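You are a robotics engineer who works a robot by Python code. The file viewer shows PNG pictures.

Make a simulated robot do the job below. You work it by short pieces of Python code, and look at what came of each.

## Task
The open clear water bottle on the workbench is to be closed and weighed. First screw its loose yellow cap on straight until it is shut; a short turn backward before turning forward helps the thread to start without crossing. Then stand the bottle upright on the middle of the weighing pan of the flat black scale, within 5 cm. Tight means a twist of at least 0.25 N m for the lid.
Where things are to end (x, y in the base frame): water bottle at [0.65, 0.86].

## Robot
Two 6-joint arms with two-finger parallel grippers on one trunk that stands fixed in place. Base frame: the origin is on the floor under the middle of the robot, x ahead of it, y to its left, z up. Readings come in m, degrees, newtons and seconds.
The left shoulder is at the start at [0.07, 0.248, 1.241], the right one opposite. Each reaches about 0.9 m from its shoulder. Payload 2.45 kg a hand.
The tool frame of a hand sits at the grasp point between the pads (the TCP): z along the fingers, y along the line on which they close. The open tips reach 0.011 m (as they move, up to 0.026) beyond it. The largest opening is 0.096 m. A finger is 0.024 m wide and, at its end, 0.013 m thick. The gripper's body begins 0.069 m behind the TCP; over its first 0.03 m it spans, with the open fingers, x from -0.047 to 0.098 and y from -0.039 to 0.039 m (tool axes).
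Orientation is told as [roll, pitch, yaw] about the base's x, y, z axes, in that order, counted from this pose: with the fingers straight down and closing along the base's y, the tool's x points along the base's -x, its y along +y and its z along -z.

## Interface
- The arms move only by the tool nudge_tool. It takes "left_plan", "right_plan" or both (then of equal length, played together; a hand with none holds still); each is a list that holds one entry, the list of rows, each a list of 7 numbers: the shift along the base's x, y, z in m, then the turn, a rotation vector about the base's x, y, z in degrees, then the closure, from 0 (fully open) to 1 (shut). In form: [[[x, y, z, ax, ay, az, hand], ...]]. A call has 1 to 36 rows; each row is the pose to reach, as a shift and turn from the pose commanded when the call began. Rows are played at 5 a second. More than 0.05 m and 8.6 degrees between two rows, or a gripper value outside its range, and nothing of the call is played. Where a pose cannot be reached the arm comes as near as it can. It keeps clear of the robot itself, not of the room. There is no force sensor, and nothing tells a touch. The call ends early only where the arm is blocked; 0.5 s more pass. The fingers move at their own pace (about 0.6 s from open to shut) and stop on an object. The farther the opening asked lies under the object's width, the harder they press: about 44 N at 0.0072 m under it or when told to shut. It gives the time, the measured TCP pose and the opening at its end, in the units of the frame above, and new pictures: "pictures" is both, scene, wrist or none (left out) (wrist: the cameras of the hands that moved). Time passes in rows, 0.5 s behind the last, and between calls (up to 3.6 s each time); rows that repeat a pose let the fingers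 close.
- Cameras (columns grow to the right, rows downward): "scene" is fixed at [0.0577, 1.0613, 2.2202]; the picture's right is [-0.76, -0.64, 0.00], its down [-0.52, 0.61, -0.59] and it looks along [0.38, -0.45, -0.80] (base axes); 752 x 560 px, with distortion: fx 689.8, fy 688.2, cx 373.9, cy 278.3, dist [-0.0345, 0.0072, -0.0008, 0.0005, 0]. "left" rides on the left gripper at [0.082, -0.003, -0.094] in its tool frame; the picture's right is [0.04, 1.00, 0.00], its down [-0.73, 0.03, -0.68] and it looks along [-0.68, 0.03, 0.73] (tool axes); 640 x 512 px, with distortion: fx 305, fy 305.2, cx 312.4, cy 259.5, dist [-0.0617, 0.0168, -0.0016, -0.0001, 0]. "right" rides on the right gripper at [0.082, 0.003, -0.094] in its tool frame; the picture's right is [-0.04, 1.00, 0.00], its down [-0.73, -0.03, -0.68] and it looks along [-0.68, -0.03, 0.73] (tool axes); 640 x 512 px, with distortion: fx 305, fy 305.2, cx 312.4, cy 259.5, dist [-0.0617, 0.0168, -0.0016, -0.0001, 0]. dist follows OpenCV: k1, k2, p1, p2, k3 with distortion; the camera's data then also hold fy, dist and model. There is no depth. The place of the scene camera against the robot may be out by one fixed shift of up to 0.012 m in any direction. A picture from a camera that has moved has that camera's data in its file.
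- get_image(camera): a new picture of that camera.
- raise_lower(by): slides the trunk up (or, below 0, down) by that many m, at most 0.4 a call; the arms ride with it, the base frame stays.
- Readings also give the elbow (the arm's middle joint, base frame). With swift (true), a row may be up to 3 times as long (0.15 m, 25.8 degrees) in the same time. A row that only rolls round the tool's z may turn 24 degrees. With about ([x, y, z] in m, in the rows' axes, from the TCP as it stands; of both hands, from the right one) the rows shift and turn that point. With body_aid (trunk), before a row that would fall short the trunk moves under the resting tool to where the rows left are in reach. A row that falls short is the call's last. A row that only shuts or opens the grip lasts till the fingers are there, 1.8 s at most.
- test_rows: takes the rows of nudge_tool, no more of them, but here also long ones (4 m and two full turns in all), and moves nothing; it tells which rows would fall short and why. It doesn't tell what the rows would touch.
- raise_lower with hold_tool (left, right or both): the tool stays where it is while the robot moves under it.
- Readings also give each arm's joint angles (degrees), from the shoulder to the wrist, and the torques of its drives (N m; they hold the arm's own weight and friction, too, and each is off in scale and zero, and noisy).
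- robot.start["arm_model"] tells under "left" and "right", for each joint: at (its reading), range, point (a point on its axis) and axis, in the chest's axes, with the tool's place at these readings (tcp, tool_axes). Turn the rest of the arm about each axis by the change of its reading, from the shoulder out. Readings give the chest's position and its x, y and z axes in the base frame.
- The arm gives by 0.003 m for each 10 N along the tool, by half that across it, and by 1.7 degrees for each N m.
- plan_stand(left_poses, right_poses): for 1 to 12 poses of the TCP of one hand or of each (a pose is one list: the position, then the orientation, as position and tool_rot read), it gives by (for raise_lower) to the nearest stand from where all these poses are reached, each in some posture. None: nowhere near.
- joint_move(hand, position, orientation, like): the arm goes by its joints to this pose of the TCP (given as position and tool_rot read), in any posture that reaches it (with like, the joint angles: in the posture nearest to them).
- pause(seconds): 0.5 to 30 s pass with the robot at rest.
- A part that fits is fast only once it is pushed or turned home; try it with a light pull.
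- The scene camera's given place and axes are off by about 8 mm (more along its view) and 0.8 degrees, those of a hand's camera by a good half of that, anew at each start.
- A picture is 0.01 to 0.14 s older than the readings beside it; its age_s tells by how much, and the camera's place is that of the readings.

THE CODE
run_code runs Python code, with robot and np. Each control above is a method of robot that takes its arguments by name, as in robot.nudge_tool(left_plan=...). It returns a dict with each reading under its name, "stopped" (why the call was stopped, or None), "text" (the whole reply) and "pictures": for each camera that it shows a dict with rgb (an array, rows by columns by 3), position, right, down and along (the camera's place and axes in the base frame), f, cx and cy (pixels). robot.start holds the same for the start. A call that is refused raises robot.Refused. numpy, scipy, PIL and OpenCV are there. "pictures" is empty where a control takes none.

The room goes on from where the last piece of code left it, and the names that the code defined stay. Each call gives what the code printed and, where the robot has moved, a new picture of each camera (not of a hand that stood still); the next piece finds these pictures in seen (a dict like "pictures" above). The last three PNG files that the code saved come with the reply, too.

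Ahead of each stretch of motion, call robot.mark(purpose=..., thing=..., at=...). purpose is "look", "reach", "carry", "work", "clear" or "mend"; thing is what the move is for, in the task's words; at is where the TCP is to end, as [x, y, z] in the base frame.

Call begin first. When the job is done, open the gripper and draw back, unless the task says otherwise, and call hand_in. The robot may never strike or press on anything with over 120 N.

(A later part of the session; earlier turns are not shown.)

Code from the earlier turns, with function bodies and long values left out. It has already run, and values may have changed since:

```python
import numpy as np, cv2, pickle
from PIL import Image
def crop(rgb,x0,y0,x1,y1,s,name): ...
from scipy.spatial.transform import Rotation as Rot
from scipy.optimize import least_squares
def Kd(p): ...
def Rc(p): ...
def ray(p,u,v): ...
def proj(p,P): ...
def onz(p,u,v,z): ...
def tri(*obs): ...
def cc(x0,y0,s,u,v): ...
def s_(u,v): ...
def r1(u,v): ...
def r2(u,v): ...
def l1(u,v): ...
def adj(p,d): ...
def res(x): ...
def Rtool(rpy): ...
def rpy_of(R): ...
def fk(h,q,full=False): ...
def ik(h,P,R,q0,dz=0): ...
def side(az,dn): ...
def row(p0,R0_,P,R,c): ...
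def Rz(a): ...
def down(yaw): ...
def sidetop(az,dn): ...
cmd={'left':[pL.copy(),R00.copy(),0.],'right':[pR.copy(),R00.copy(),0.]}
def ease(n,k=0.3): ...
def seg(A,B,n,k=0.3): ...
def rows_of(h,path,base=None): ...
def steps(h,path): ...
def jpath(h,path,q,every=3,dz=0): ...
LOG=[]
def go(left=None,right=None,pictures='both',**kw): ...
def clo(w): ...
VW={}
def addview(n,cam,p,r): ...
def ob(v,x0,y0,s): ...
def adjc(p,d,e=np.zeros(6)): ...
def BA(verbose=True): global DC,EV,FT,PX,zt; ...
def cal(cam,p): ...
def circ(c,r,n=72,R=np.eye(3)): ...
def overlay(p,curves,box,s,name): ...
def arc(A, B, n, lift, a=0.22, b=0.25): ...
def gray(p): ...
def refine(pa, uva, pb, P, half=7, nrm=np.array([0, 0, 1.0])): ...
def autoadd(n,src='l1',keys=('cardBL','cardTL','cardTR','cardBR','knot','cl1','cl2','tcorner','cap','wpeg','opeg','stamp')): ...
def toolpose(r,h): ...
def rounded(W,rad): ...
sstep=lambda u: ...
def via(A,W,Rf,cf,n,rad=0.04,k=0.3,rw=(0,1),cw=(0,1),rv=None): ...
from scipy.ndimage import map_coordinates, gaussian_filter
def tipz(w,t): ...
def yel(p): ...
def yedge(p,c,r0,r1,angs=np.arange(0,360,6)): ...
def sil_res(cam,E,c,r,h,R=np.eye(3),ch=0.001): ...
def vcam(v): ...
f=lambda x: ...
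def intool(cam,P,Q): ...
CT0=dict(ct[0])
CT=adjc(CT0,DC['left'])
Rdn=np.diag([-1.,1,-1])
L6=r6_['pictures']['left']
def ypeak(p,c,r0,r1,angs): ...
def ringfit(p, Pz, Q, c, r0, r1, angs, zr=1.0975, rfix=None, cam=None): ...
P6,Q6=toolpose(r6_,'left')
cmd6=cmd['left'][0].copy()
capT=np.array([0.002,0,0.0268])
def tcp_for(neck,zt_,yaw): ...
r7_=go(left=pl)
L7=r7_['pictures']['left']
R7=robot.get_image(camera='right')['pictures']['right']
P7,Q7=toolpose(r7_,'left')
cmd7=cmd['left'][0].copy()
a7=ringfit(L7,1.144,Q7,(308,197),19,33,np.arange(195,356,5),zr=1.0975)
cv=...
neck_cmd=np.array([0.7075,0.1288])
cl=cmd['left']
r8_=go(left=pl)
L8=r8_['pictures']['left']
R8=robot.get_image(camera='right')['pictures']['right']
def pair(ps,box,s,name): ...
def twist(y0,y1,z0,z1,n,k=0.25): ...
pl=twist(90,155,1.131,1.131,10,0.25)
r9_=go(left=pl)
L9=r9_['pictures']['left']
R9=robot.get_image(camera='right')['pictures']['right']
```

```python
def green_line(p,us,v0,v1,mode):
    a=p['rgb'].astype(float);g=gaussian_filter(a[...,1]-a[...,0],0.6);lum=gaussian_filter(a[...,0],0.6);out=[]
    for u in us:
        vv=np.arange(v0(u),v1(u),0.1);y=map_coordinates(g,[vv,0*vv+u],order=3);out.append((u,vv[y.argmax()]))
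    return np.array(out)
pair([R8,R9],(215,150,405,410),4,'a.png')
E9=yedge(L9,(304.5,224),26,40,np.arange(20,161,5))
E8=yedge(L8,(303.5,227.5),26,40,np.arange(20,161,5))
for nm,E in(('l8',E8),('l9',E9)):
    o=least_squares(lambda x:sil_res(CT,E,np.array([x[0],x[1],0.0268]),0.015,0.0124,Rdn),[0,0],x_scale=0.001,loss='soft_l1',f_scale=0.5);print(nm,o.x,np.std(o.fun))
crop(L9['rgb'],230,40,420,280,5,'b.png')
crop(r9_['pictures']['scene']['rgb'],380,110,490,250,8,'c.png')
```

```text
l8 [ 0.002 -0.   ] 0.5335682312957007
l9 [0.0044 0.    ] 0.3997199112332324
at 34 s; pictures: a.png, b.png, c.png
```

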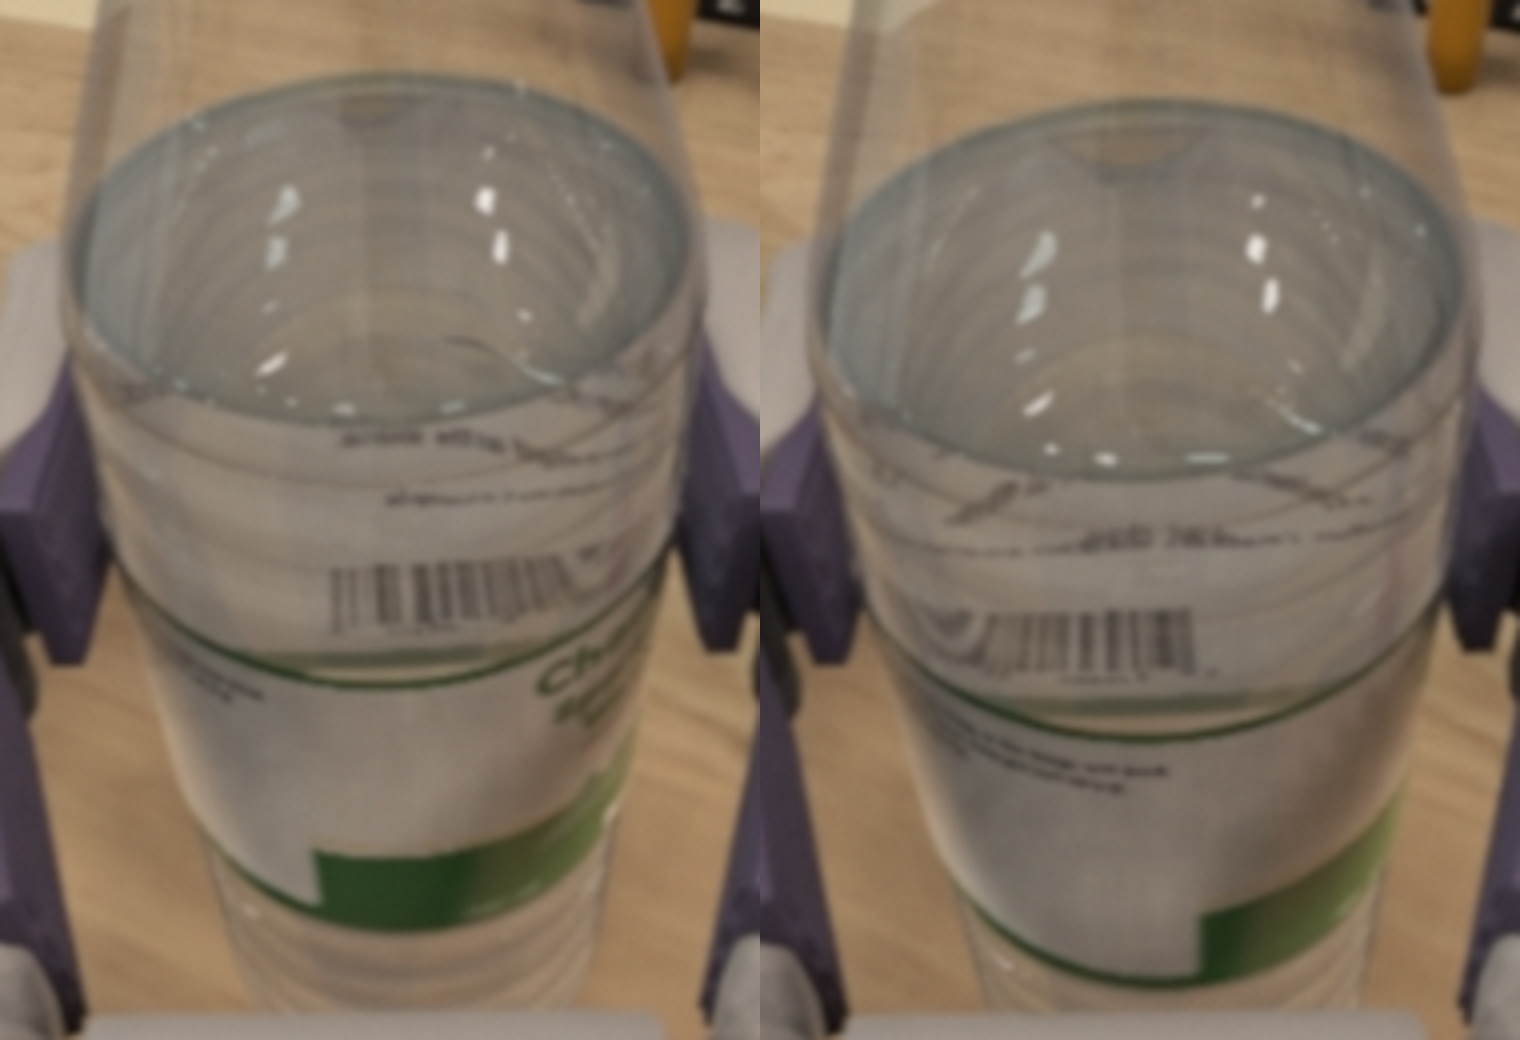

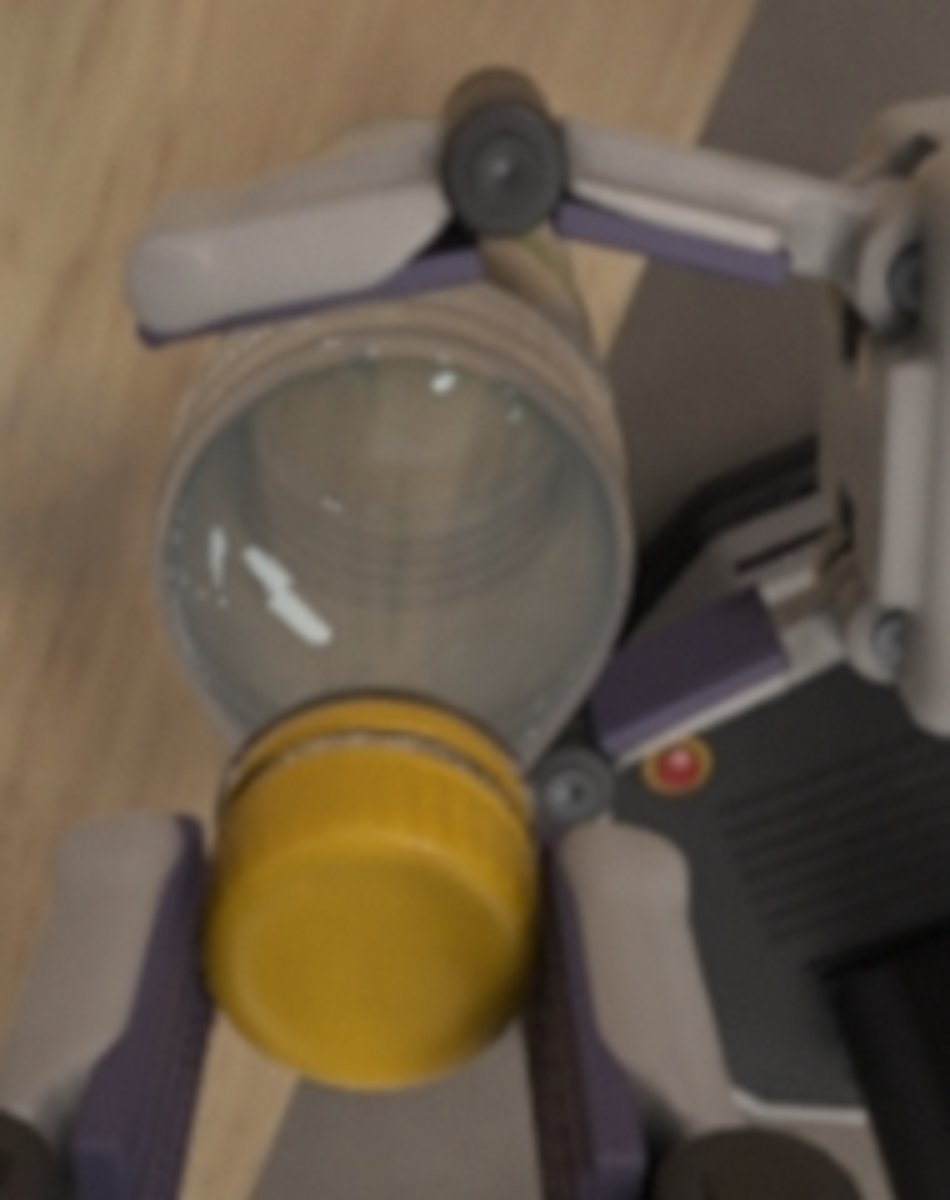

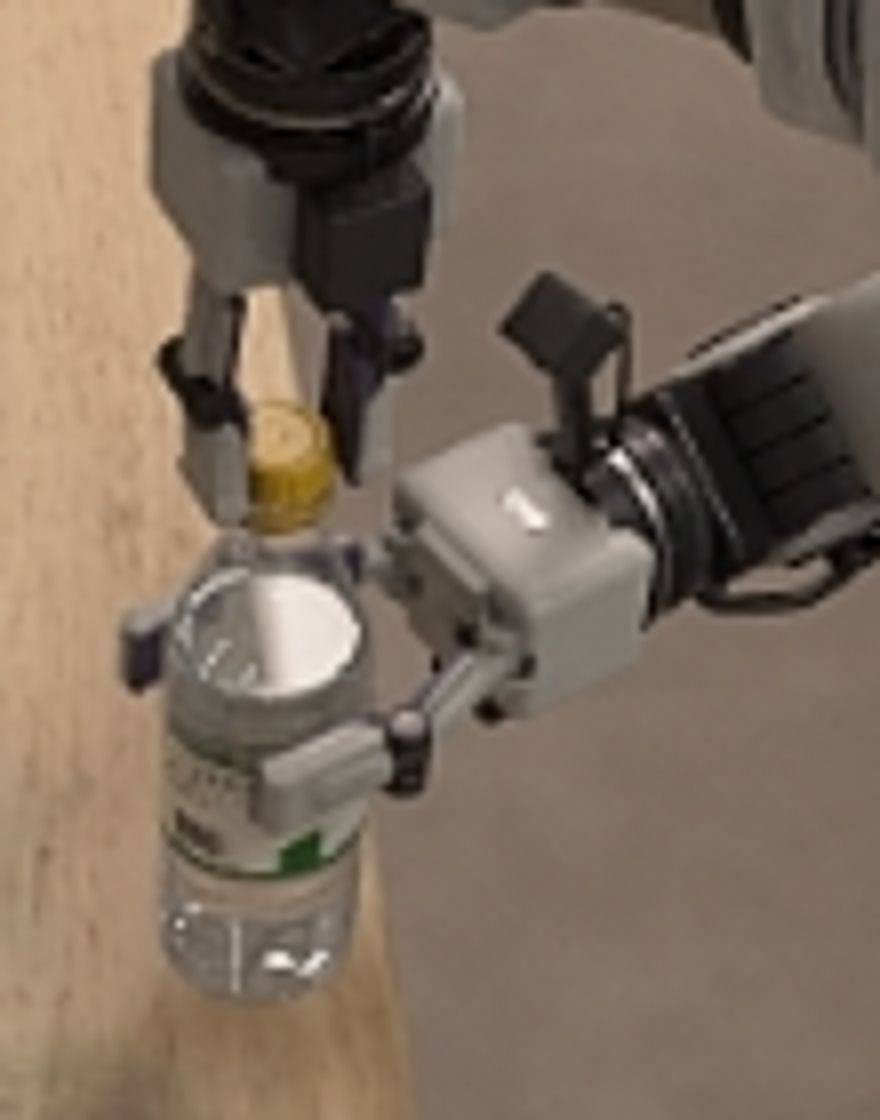

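```python
cr_=[intool(VW[v][1],*toolpose(VW[v][2],'right')) for v in VW if VW[v][0]=='right']
CR0=dict(cr_[0])
for k in('position','right','down','along'): CR0[k]=np.mean([c[k] for c in cr_],0)
CR=adjc(CR0,DC['right']);print(CR0['position'],CR['position'])
def dark_line(p,c0,us,half=5,curv=0.0055,uc=311):
    lum=gaussian_filter(p['rgb'][...,0].astype(float),0.5);out=[]
    for u in us:
        v=c0-curv*(u-uc)**2;vv=np.arange(v-half,v+half,0.05);y=map_coordinates(lum,[vv,0*vv+u],order=3);out.append((u,vv[y.argmin()]))
    return np.array(out)
def circ_in_right(E,xh,r=None):
    W=[]
    for u,v in E:
        o,d=ray(CR,u,v);W.append((o+d*(xh-o[0])/d[0])[1:])
    W=np.array(W);o=least_squares(lambda x:np.linalg.norm(W-x[:2],axis=1)-(r or x[2]),[0,0,0.03],x_scale=0.001,loss='soft_l1',f_scale=0.0002);return o.x,np.std(o.fun)*1000
for nm,p,v1,v2 in(('R8',R8,321,381),('R9',R9,334.3,395.3)):
    Et=dark_line(p,v1,np.arange(262,365,3),3,0.0068,312)
    print(nm,'top',[circ_in_right(Et,xh) for xh in(-0.012,)],circ_in_right(Et,-0.012,0.030))
    for xh,(u,v) in((-0.012,(312,v1)),(-0.05,(315,v2))):
        o,d=ray(CR,u,v);print('   near point',xh,(o+d*(xh-o[0])/d[0]))
for nm,(ua,va,ub,vb) in(('R8',(60,62,688,28)),('R9',(798-750,80,1455-750,46))):
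    o,d1=ray(CR,*cc(225,0,5,ua,va));o,d2=ray(CR,*cc(225,0,5,ub,vb));ha=np.arccos(d1@d2)/2;dm=(d1+d2)/np.linalg.norm(d1+d2);print(nm,'flange',o+dm*0.0153/np.sin(ha))
```

```text
[ 0.0824  0.0048 -0.094 ] [ 0.0871  0.0033 -0.0943]
R8 top [(array([-0.0003,  0.0102,  0.0325]), np.float64(0.07762789183364814))] (array([-0.0003,  0.0075,  0.03  ]), np.float64(0.23080678265664775))
   near point -0.012 [-0.012  -0.0002 -0.0223]
   near point -0.05 [-0.05   -0.0001 -0.029 ]
R9 top [(array([-0.0001,  0.0045,  0.033 ]), np.float64(0.0591747828800909))] (array([-0.0001,  0.0013,  0.03  ]), np.float64(0.23850491260264312))
   near point -0.012 [-0.012  -0.0002 -0.0285]
   near point -0.05 [-0.05   -0.0002 -0.0358]
R8 flange [ 0.0836 -0.0001  0.0008]
R9 flange [ 0.0831  0.0001 -0.0038]
at 34 s; pictures: none, as the robot has not moved
```

```python
def twist2(y0,y1,z1,n,neck,capx,k=0.2,nb=4):
    global neck_cmd,capT
    P0=cmd['left'][0].copy();z0=P0[2];neck_cmd=np.array(neck);capT=np.array([capx,0,0.0268])
    d0=P0-tcp_for(neck_cmd,z0,y0);out=[]
    for i,s in enumerate(ease(n,k)):
        y=y0+(y1-y0)*s;out.append([tcp_for(neck_cmd,z0+(z1-z0)*s,y)+d0*(1-sstep((i+1)/nb)),down(y),cmd['left'][2]])
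    return out
def look(r,prevL,prevR,yaw):
    L=r['pictures']['left'];R=robot.get_image(camera='right')['pictures']['right']
    pair([prevL,L],(255,155,355,275),7,'a.png');pair([prevR,R],(215,0,405,410),3,'b.png')
    E=yedge(L,(304.5,224),24,42,np.arange(20,161,5))
    o=least_squares(lambda x:sil_res(CT,E,np.array([x[0],x[1],0.0268]),0.015,0.0124,Rdn),[0,0],x_scale=0.001,loss='soft_l1',f_scale=0.5)
    print('cap in tool',o.x,'tcp by camera',L['position']-down(yaw)@CT0['position']);return L,R
pl=twist2(155,55,1.1303,15,(0.7062,0.1243),0.0044);print(steps('left',pl))
robot.mark(purpose='work',thing='yellow cap',at=pl[-1][0].tolist())
r10=go(left=pl)
L10,R10=look(r10,L9,R9,55)
```

```text
(np.float64(0.0012923951242213242), np.float64(7.800486199731225))
time_s: 37.1
left_position: [0.709, 0.128, 1.1315]
left_tool_rot: [-0.1, 0.3, 55.4]
left_width: 0.0318
left_joint angles: [121.5, -11.5, 0.0, 48.8, 6.5, -72.1, 63.4]
left_joint torques: [21.78, 2.16, -1.08, -6.78, 0.13, 0.38, -0.02]
left_elbow: [0.3993, 0.1734, 1.4053]
right_position: [0.7071, 0.1271, 1.0125]
right_tool_rot: [-148.1, 89.5, 103.9]
right_width: 0.0587
right_joint angles: [94.5, -18.1, 0.0, 55.6, 120.8, -69.8, 33.4]
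right_joint torques: [19.84, -0.2, -0.39, -5.86, 0.24, -0.6, 0.09]
right_elbow: [0.431, -0.1329, 1.238]
left joints allow a turn about the tool's z of: [230.0, -110.0]
trunk travel left (down, up): [-0.725, 0.115]
chest position: [0.0049, 0.0005, 1.2391]
chest axes: [[1.0, 0.0, -0.0045], [0.0, 1.0, -0.0002], [0.0045, 0.0002, 1.0]]
left err mm [0.2763 0.0957 1.2   ] deg [-0.3034  0.0891  0.4003]
right err mm [-0.4654 -1.547   0.7264] deg [0.4854 0.1201 0.    ]
cap in tool [ 0.0044 -0.    ] tcp by camera [0.7086 0.128  1.1336]
at 37 s; pictures: scene, right, left, a.png, b.png
```

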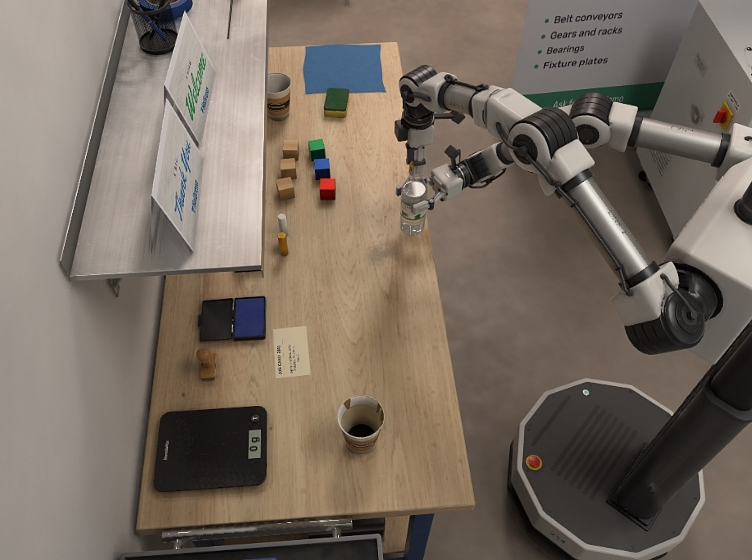

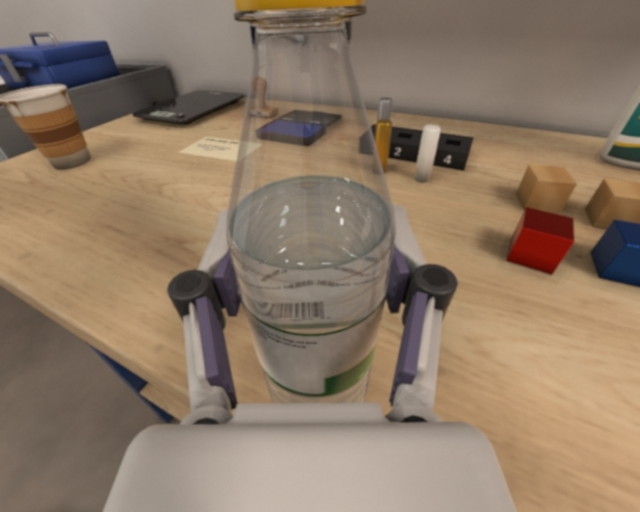

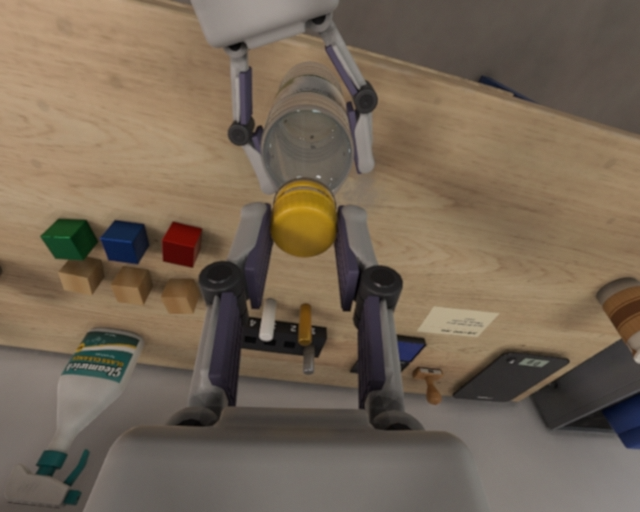

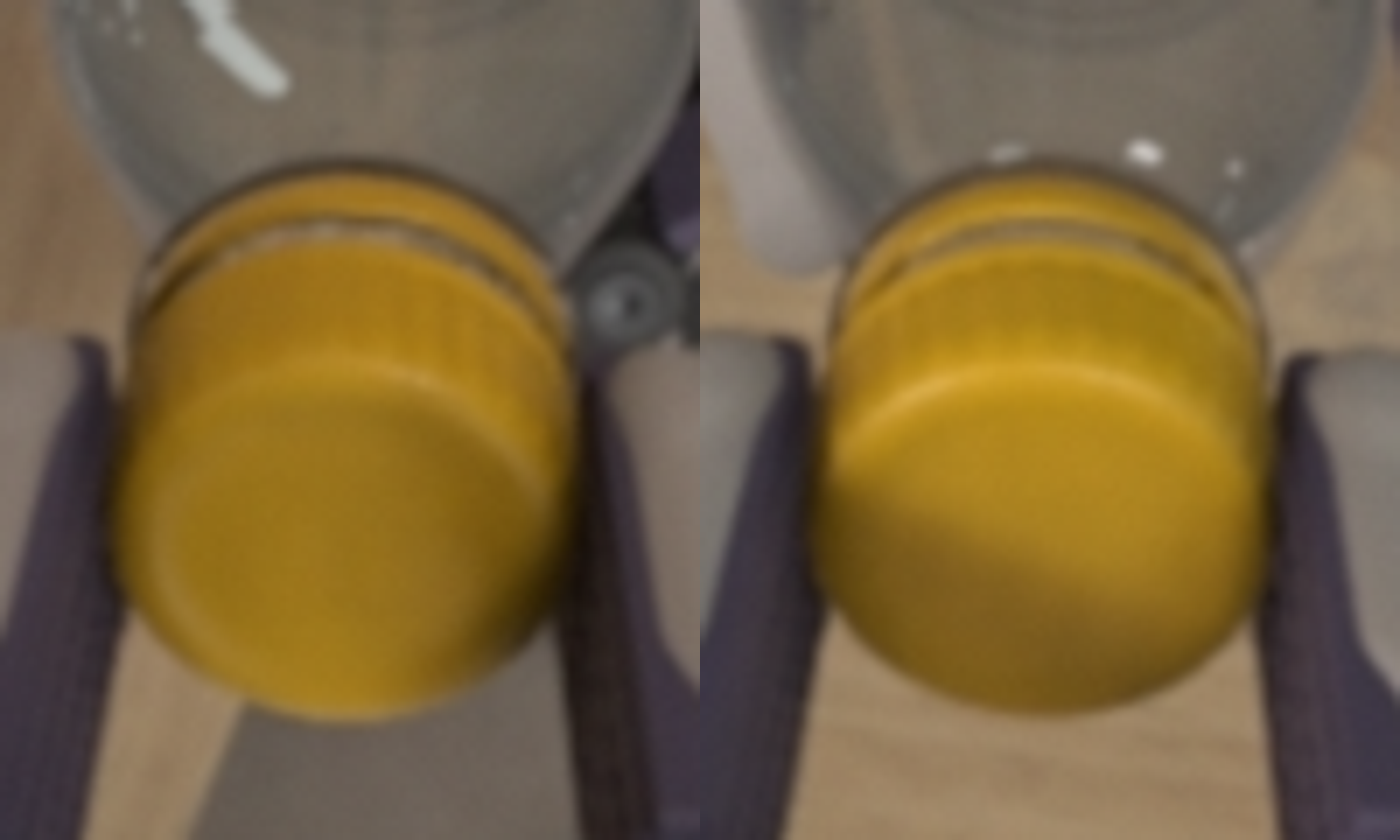

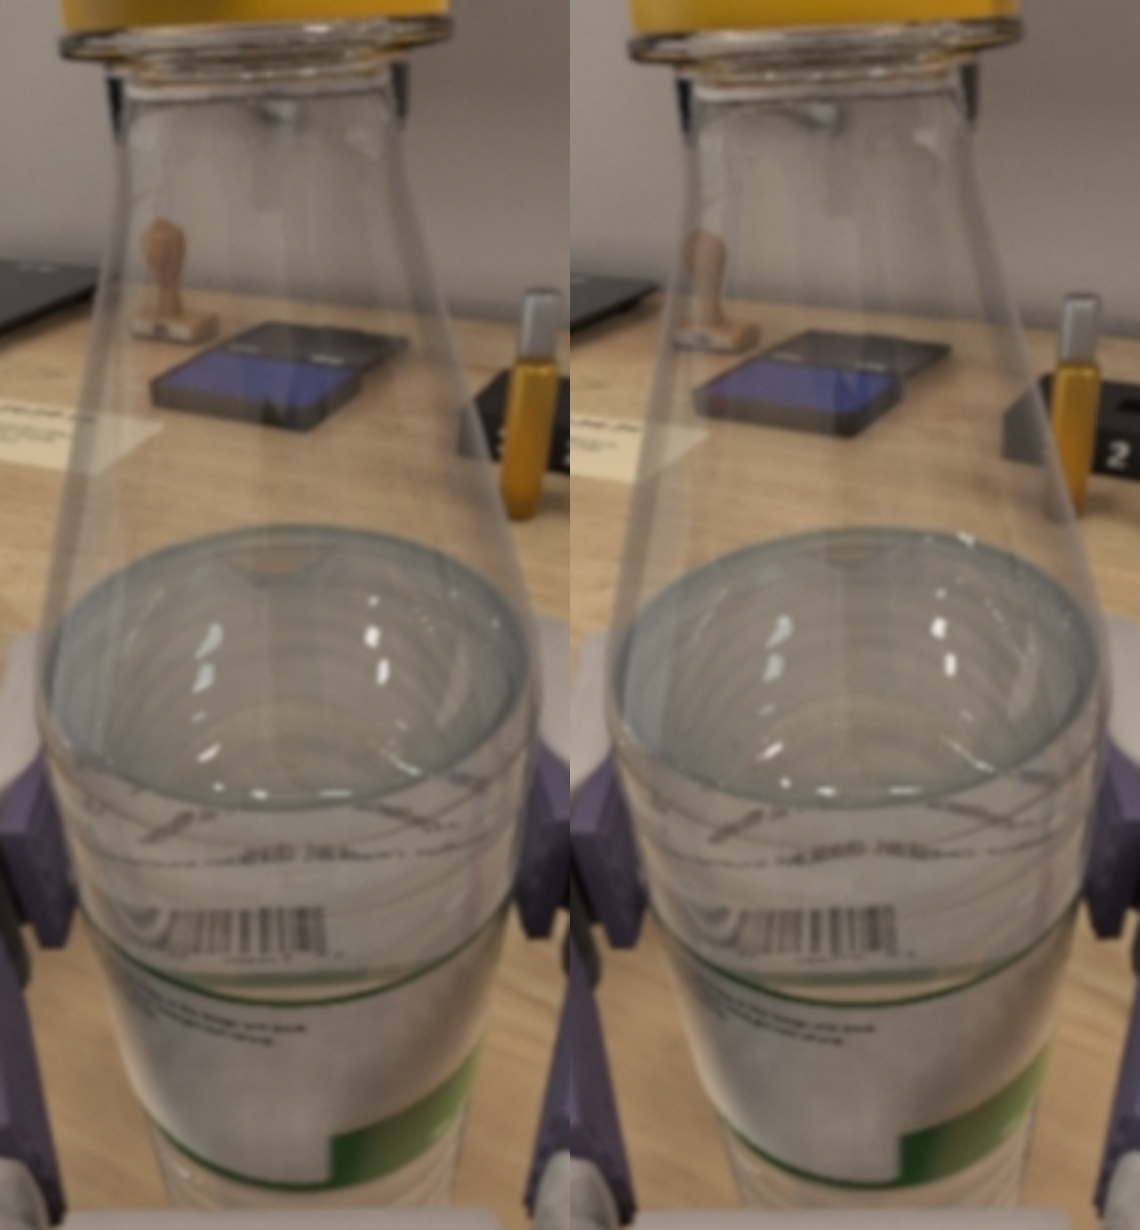

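```python
pl=twist2(55,-65,1.1293,17,(0.7062,0.1243),0.0044,k=0.15);print(steps('left',pl))
robot.mark(purpose='work',thing='yellow cap',at=pl[-1][0].tolist())
r11=go(left=pl)
L11,R11=look(r11,L10,R10,-65)
def prof(p):
    a=p['rgb'].astype(float);Y=((a[...,0]+a[...,1])/2-a[...,2])/(a.sum(2)/3+5)
    return Y[172:215,301:309].mean(1)
import matplotlib; matplotlib.use('Agg'); import matplotlib.pyplot as plt
def plotprof(d):
    plt.figure(figsize=(11,5))
    for k,p in d.items(): plt.plot(np.arange(172,215),prof(p),'.-',label=k)
    plt.legend();plt.grid();plt.savefig('c.png');plt.close()
plotprof({'8':L8,'9':L9,'10':L10,'11':L11})
```

```text
(np.float64(0.0006114934338318429), np.float64(7.922489834044906))
time_s: 41.0
left_position: [0.7074, 0.1197, 1.1292]
left_tool_rot: [-0.5, -0.1, -65.0]
left_width: 0.0318
left_joint angles: [121.4, -12.2, 0.0, 48.6, 6.9, -72.3, -56.6]
left_joint torques: [23.13, 1.05, -1.02, -6.29, 0.26, -0.02, 0.03]
left_elbow: [0.3996, 0.1711, 1.4043]
right_position: [0.707, 0.1269, 1.0124]
right_tool_rot: [170.2, 89.5, 62.0]
right_width: 0.0587
right_joint angles: [94.6, -18.1, 0.0, 55.9, 120.9, -69.9, 32.8]
right_joint torques: [19.94, 1.05, -0.93, -6.05, 0.47, -0.59, 0.39]
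right_elbow: [0.4282, -0.1298, 1.239]
left joints allow a turn about the tool's z of: [110.0, -220.0]
trunk travel left (down, up): [-0.725, 0.115]
chest position: [0.0052, 0.0007, 1.2392]
chest axes: [[1.0, 0.0, -0.0048], [0.0, 1.0, -0.0003], [0.0048, 0.0003, 1.0]]
left err mm [-0.6595 -0.6122 -0.1   ] deg [-0.3019  0.4109 -0.0004]
right err mm [-0.5654 -1.747   0.6264] deg [ 0.4419 -0.234  -0.2   ]
cap in tool [ 0.004  -0.0006] tcp by camera [0.7079 0.1187 1.1305]
Traceback (most recent call last):
  File "code31", line 9, in <module>
    import matplotlib; matplotlib.use('Agg'); import matplotlib.pyplot as plt
    ^^^^^^^^^^^^^^^^^
ModuleNotFoundError: No module named 'matplotlib'
at 41 s; pictures: scene, right, left, a.png, b.png
```

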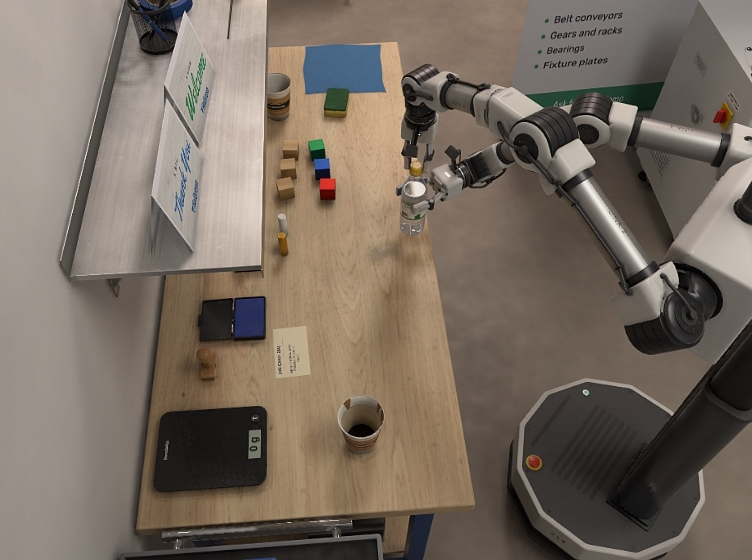

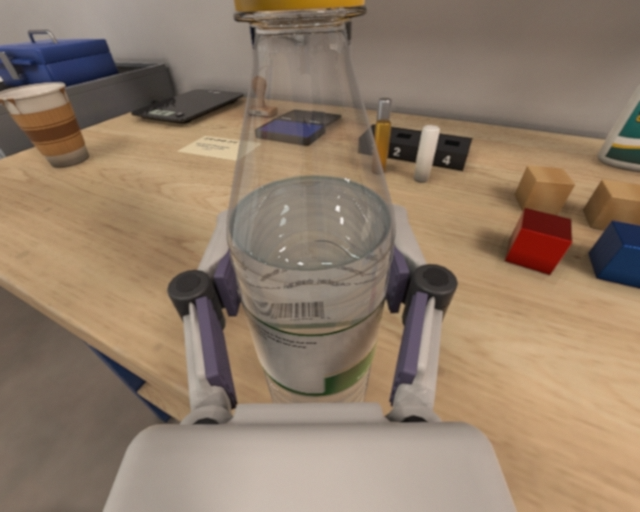

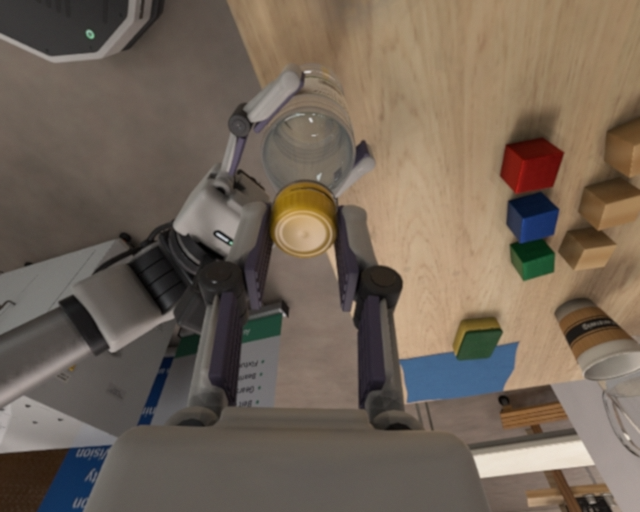

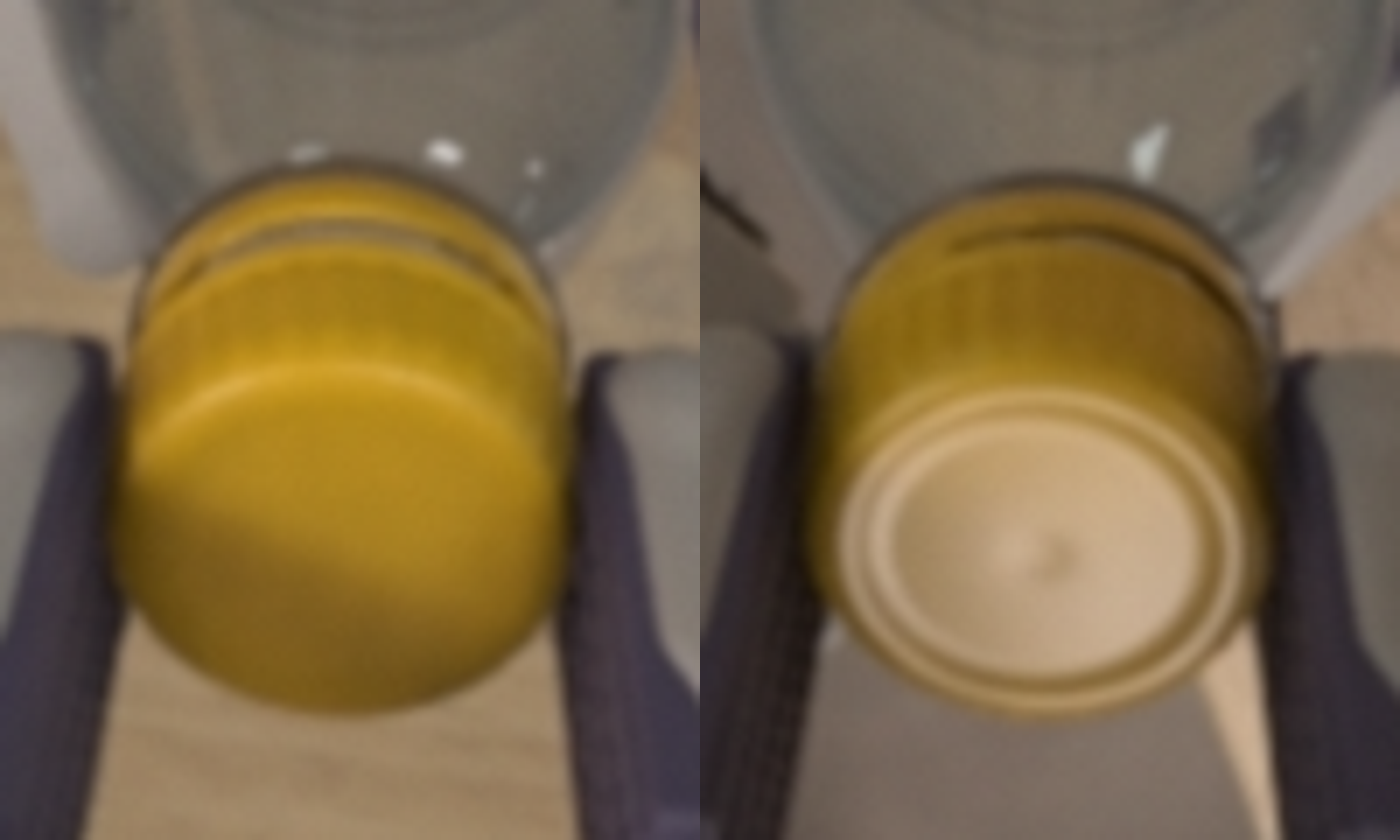

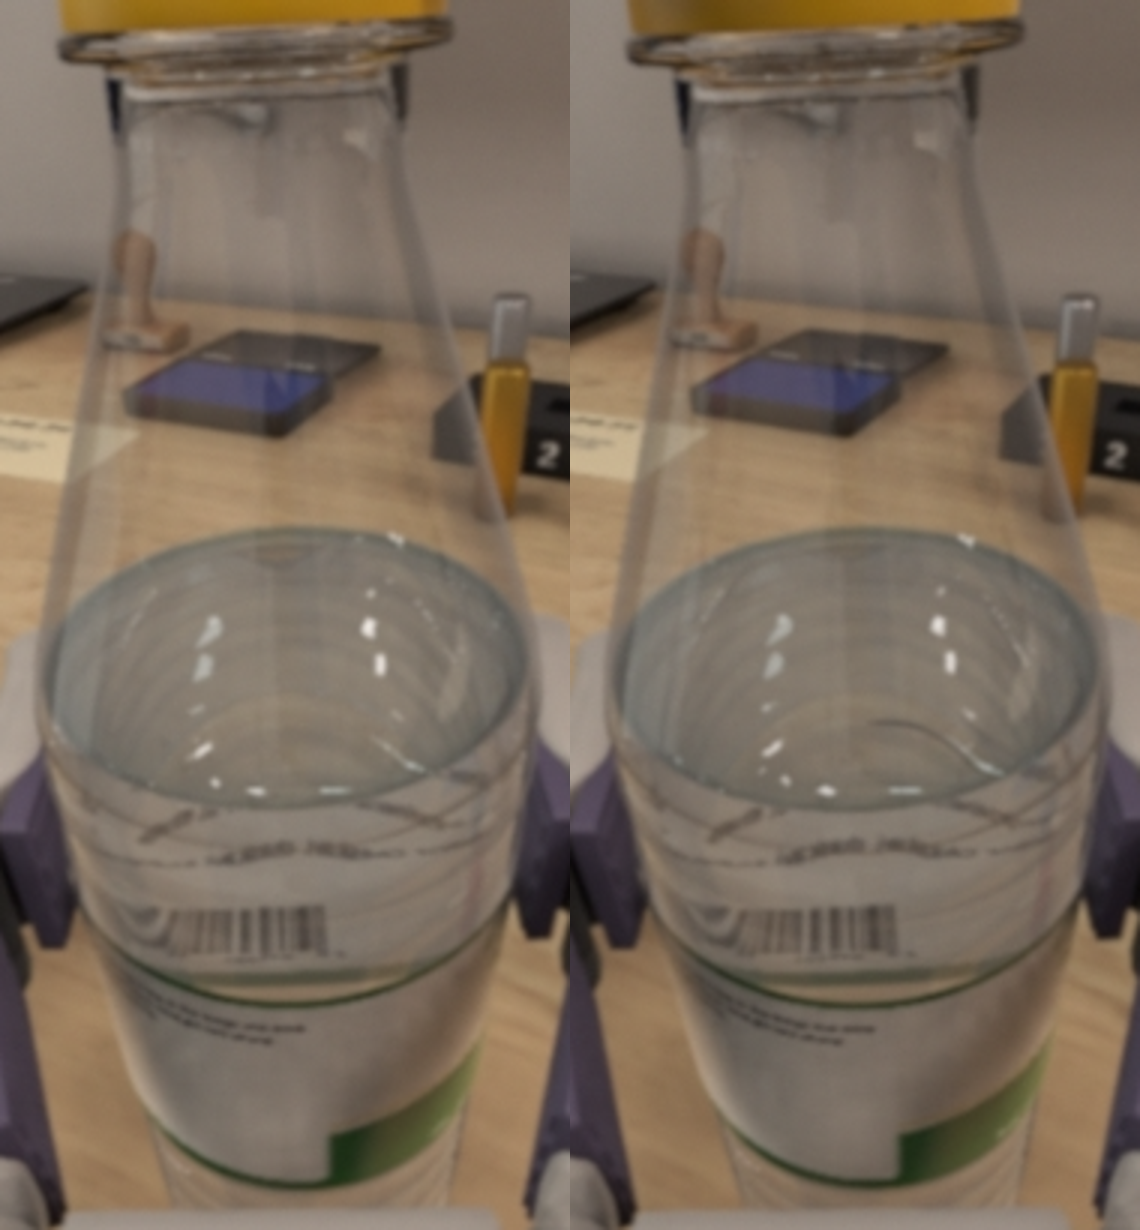

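```python
def gap(p):
    a=p['rgb'].astype(float);Y=((a[...,0]+a[...,1])/2-a[...,2])/(a.sum(2)/3+5);y=Y[172:200,302:308].mean(1)
    th=(y[:3].mean()+y[-6:].mean())/2;i=np.argmax(y>th);return 172+i-1+(th-y[i-1])/(y[i]-y[i-1])
print('ring edge row',[round(gap(p),2) for p in(L8,L9,L10,L11)])
def stroke(y0,y1,n,k,lead=0.0055):
    global rl
    z1=cmd['left'][0][2]-lead*(y0-y1)/360
    pl=twist2(y0,y1,z1,n,(0.7062,0.1243),0.0044,k=k)
    rl=robot.nudge_tool(left_plan=[rows_of('left',pl)],pictures='wrist');cmd['left']=[pl[-1][0].copy(),pl[-1][1].copy(),pl[-1][2]];LOG.append(rl)
    e=np.degrees(Rot.from_matrix(Rtool(rl['left_tool_rot'])@cmd['left'][1].T).as_rotvec());er=np.degrees(Rot.from_matrix(Rtool(rl['right_tool_rot'])@cmd['right'][1].T).as_rotvec())
    tq=rl['left_joint torques'][6]-0.06
    print(y1,'stop',rl['stopped'],'torque',round(tq,2),'J7',rl['left_joint angles'][6],'err',(np.array(rl['left_position'])-cmd['left'][0])*1000,e.round(1),'right yaw',er[2].round(1),'w',rl['left_width'],'ring row',round(gap(rl['pictures']['left']),2))
    return tq
robot.mark(purpose='work',thing='yellow cap',at=[0.7062,0.1243,1.127])
yaw=-65
for y1,n in((-110,7),(-133,3),(-155,3),(-177,3)):
    tq=stroke(yaw,y1,n,0.2 if n>3 else 0.05);yaw=y1
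    if tq<-0.2 or rl['stopped']: break
L12,R12=look(rl,L11,R11,yaw)
```

```text
ring edge row [np.float64(183.71), np.float64(179.88), np.float64(180.09), np.float64(182.3)]
-110 stop None torque -0.3 J7 -101.2 err [-0.3951  0.4346  0.5875] [0.2 0.7 0.3] right yaw -0.5 w 0.0318 ring row 182.25
cap in tool [0.0042 0.    ] tcp by camera [0.7041 0.1205 1.1294]
at 43 s; pictures: scene, left, a.png, b.png
```

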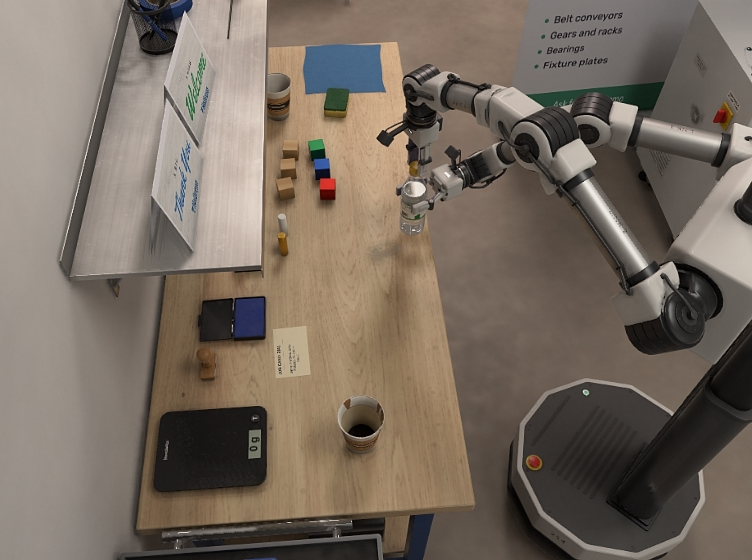

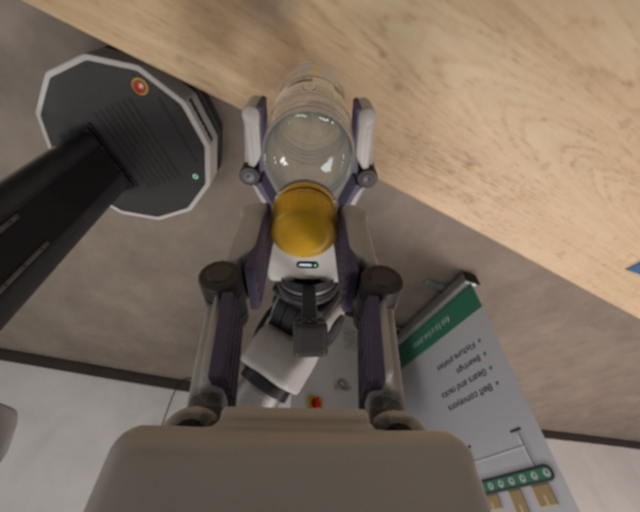

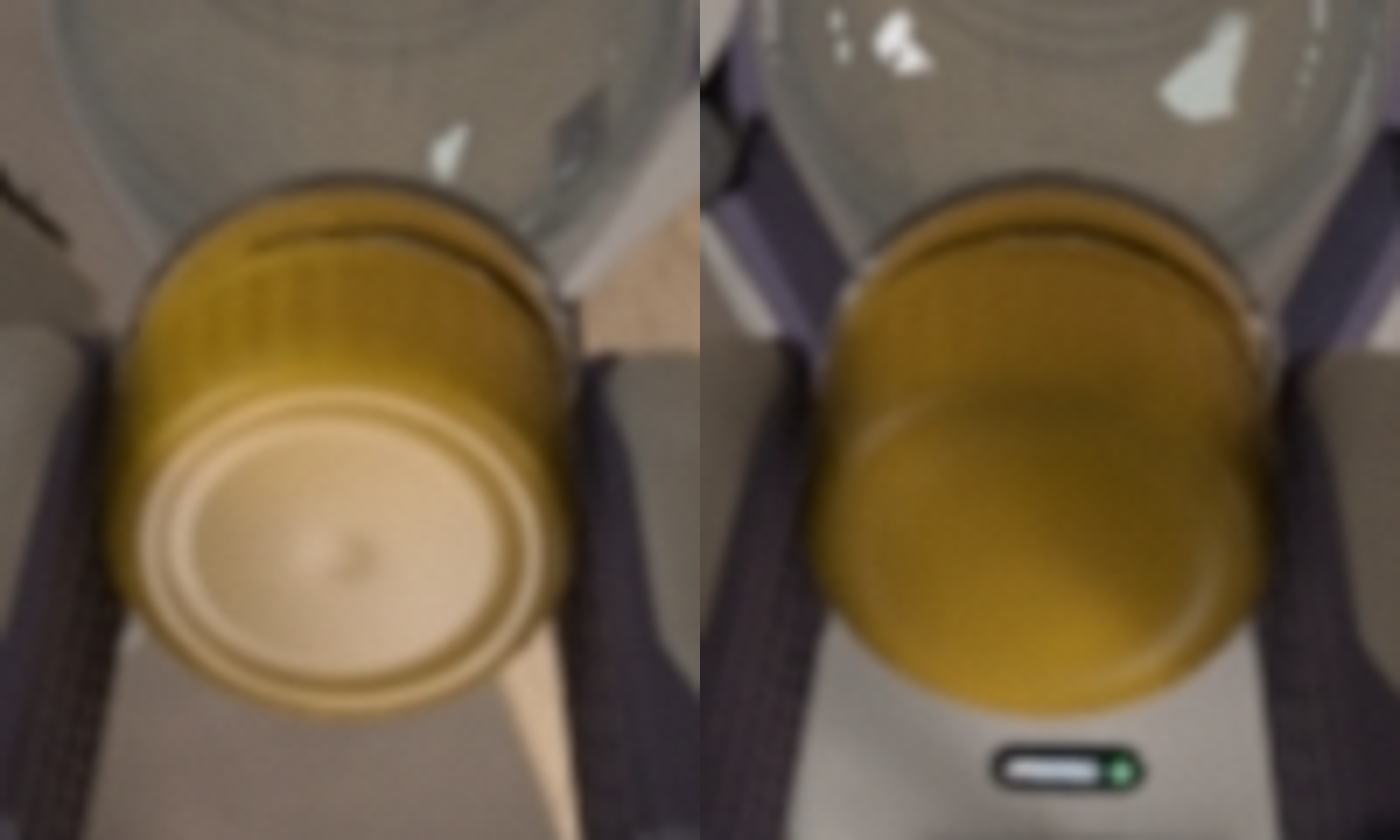

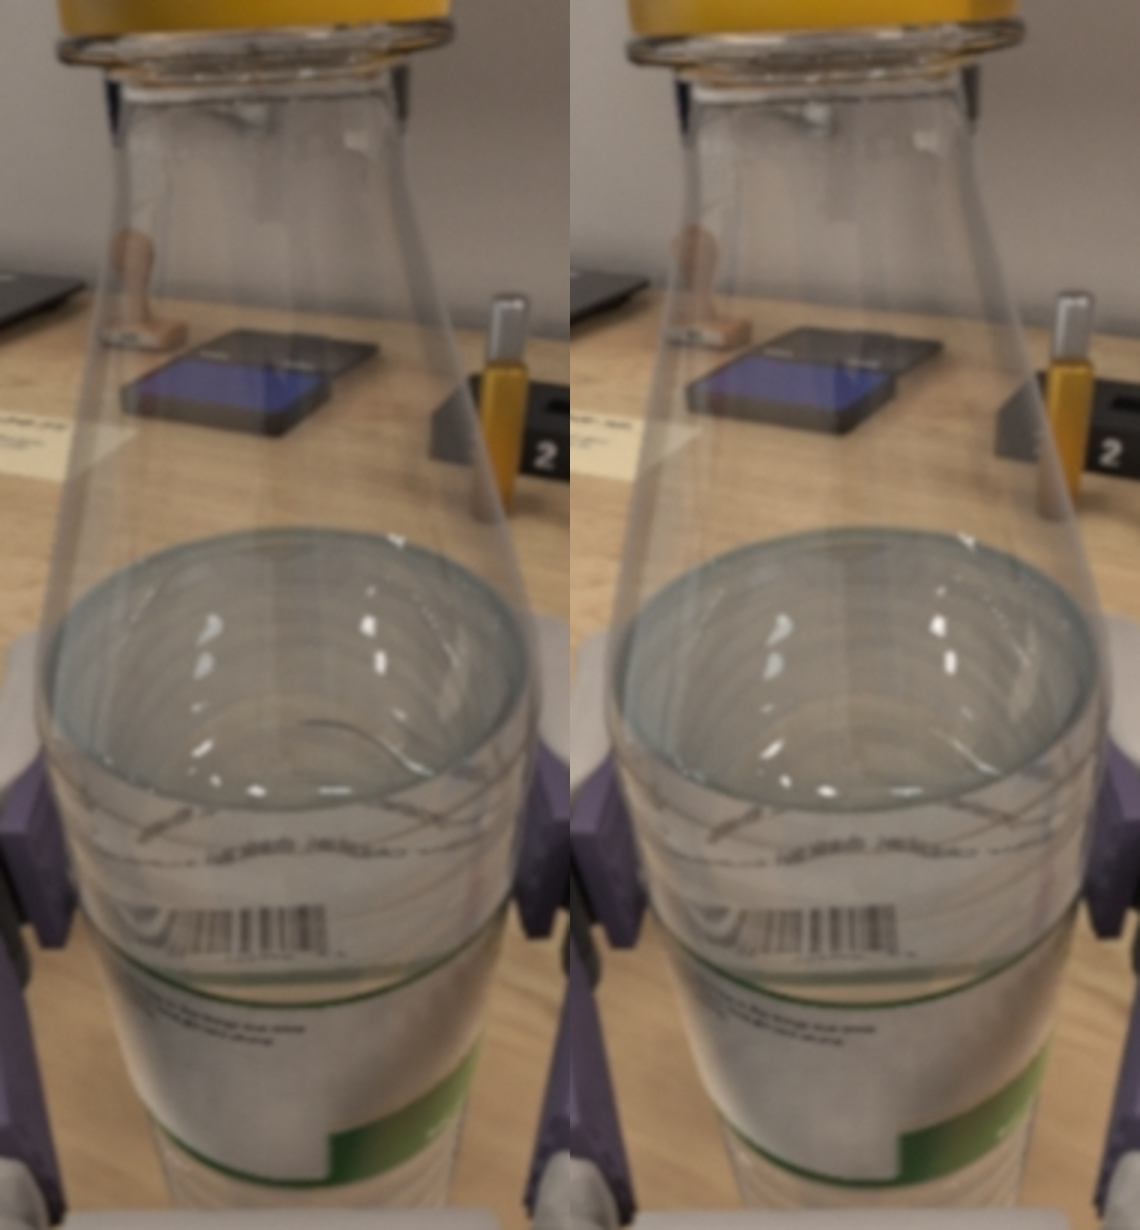

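```python
robot.mark(purpose='work',thing='yellow cap',at=[0.7062,0.1243,1.128])
tq=stroke(-110,-118,2,0.05,lead=0.004);yaw=-118
print(rl['text'])
L13,R13=look(rl,L12,R12,yaw)
```

```text
-118 stop None torque -0.45 J7 -109.0 err [0.0657 0.885  1.1764] [0.2 0.6 0.5] right yaw -0.7 w 0.0318 ring row 182.51
time_s: 43.5
left_position: [0.7042, 0.1213, 1.1297]
left_tool_rot: [-0.6, -0.1, -117.5]
left_width: 0.0318
left_joint angles: [121.8, -12.4, 0.0, 49.6, 6.6, -72.0, -109.0]
left_joint torques: [22.13, 1.99, -1.04, -5.87, -0.16, 0.37, -0.39]
left_elbow: [0.3989, 0.1681, 1.406]
right_position: [0.707, 0.1274, 1.0124]
right_tool_rot: [136.9, 89.7, 28.2]
right_width: 0.0587
right_joint angles: [94.9, -18.4, 0.0, 56.4, 121.6, -69.4, 32.3]
right_joint torques: [20.99, 1.41, -1.02, -6.03, 0.6, -0.67, 0.42]
right_elbow: [0.4241, -0.135, 1.239]
left joints allow a turn about the tool's z of: [60.0, -280.0]
trunk travel left (down, up): [-0.725, 0.115]
chest position: [0.006, -0.0007, 1.2408]
chest axes: [[1.0, 0.0, -0.0042], [0.0, 1.0, -0.0002], [0.0042, 0.0002, 1.0]]
cap in tool [ 0.0042 -0.    ] tcp by camera [0.7023 0.12   1.1315]
at 44 s; pictures: scene, right, left, a.png, b.png
```

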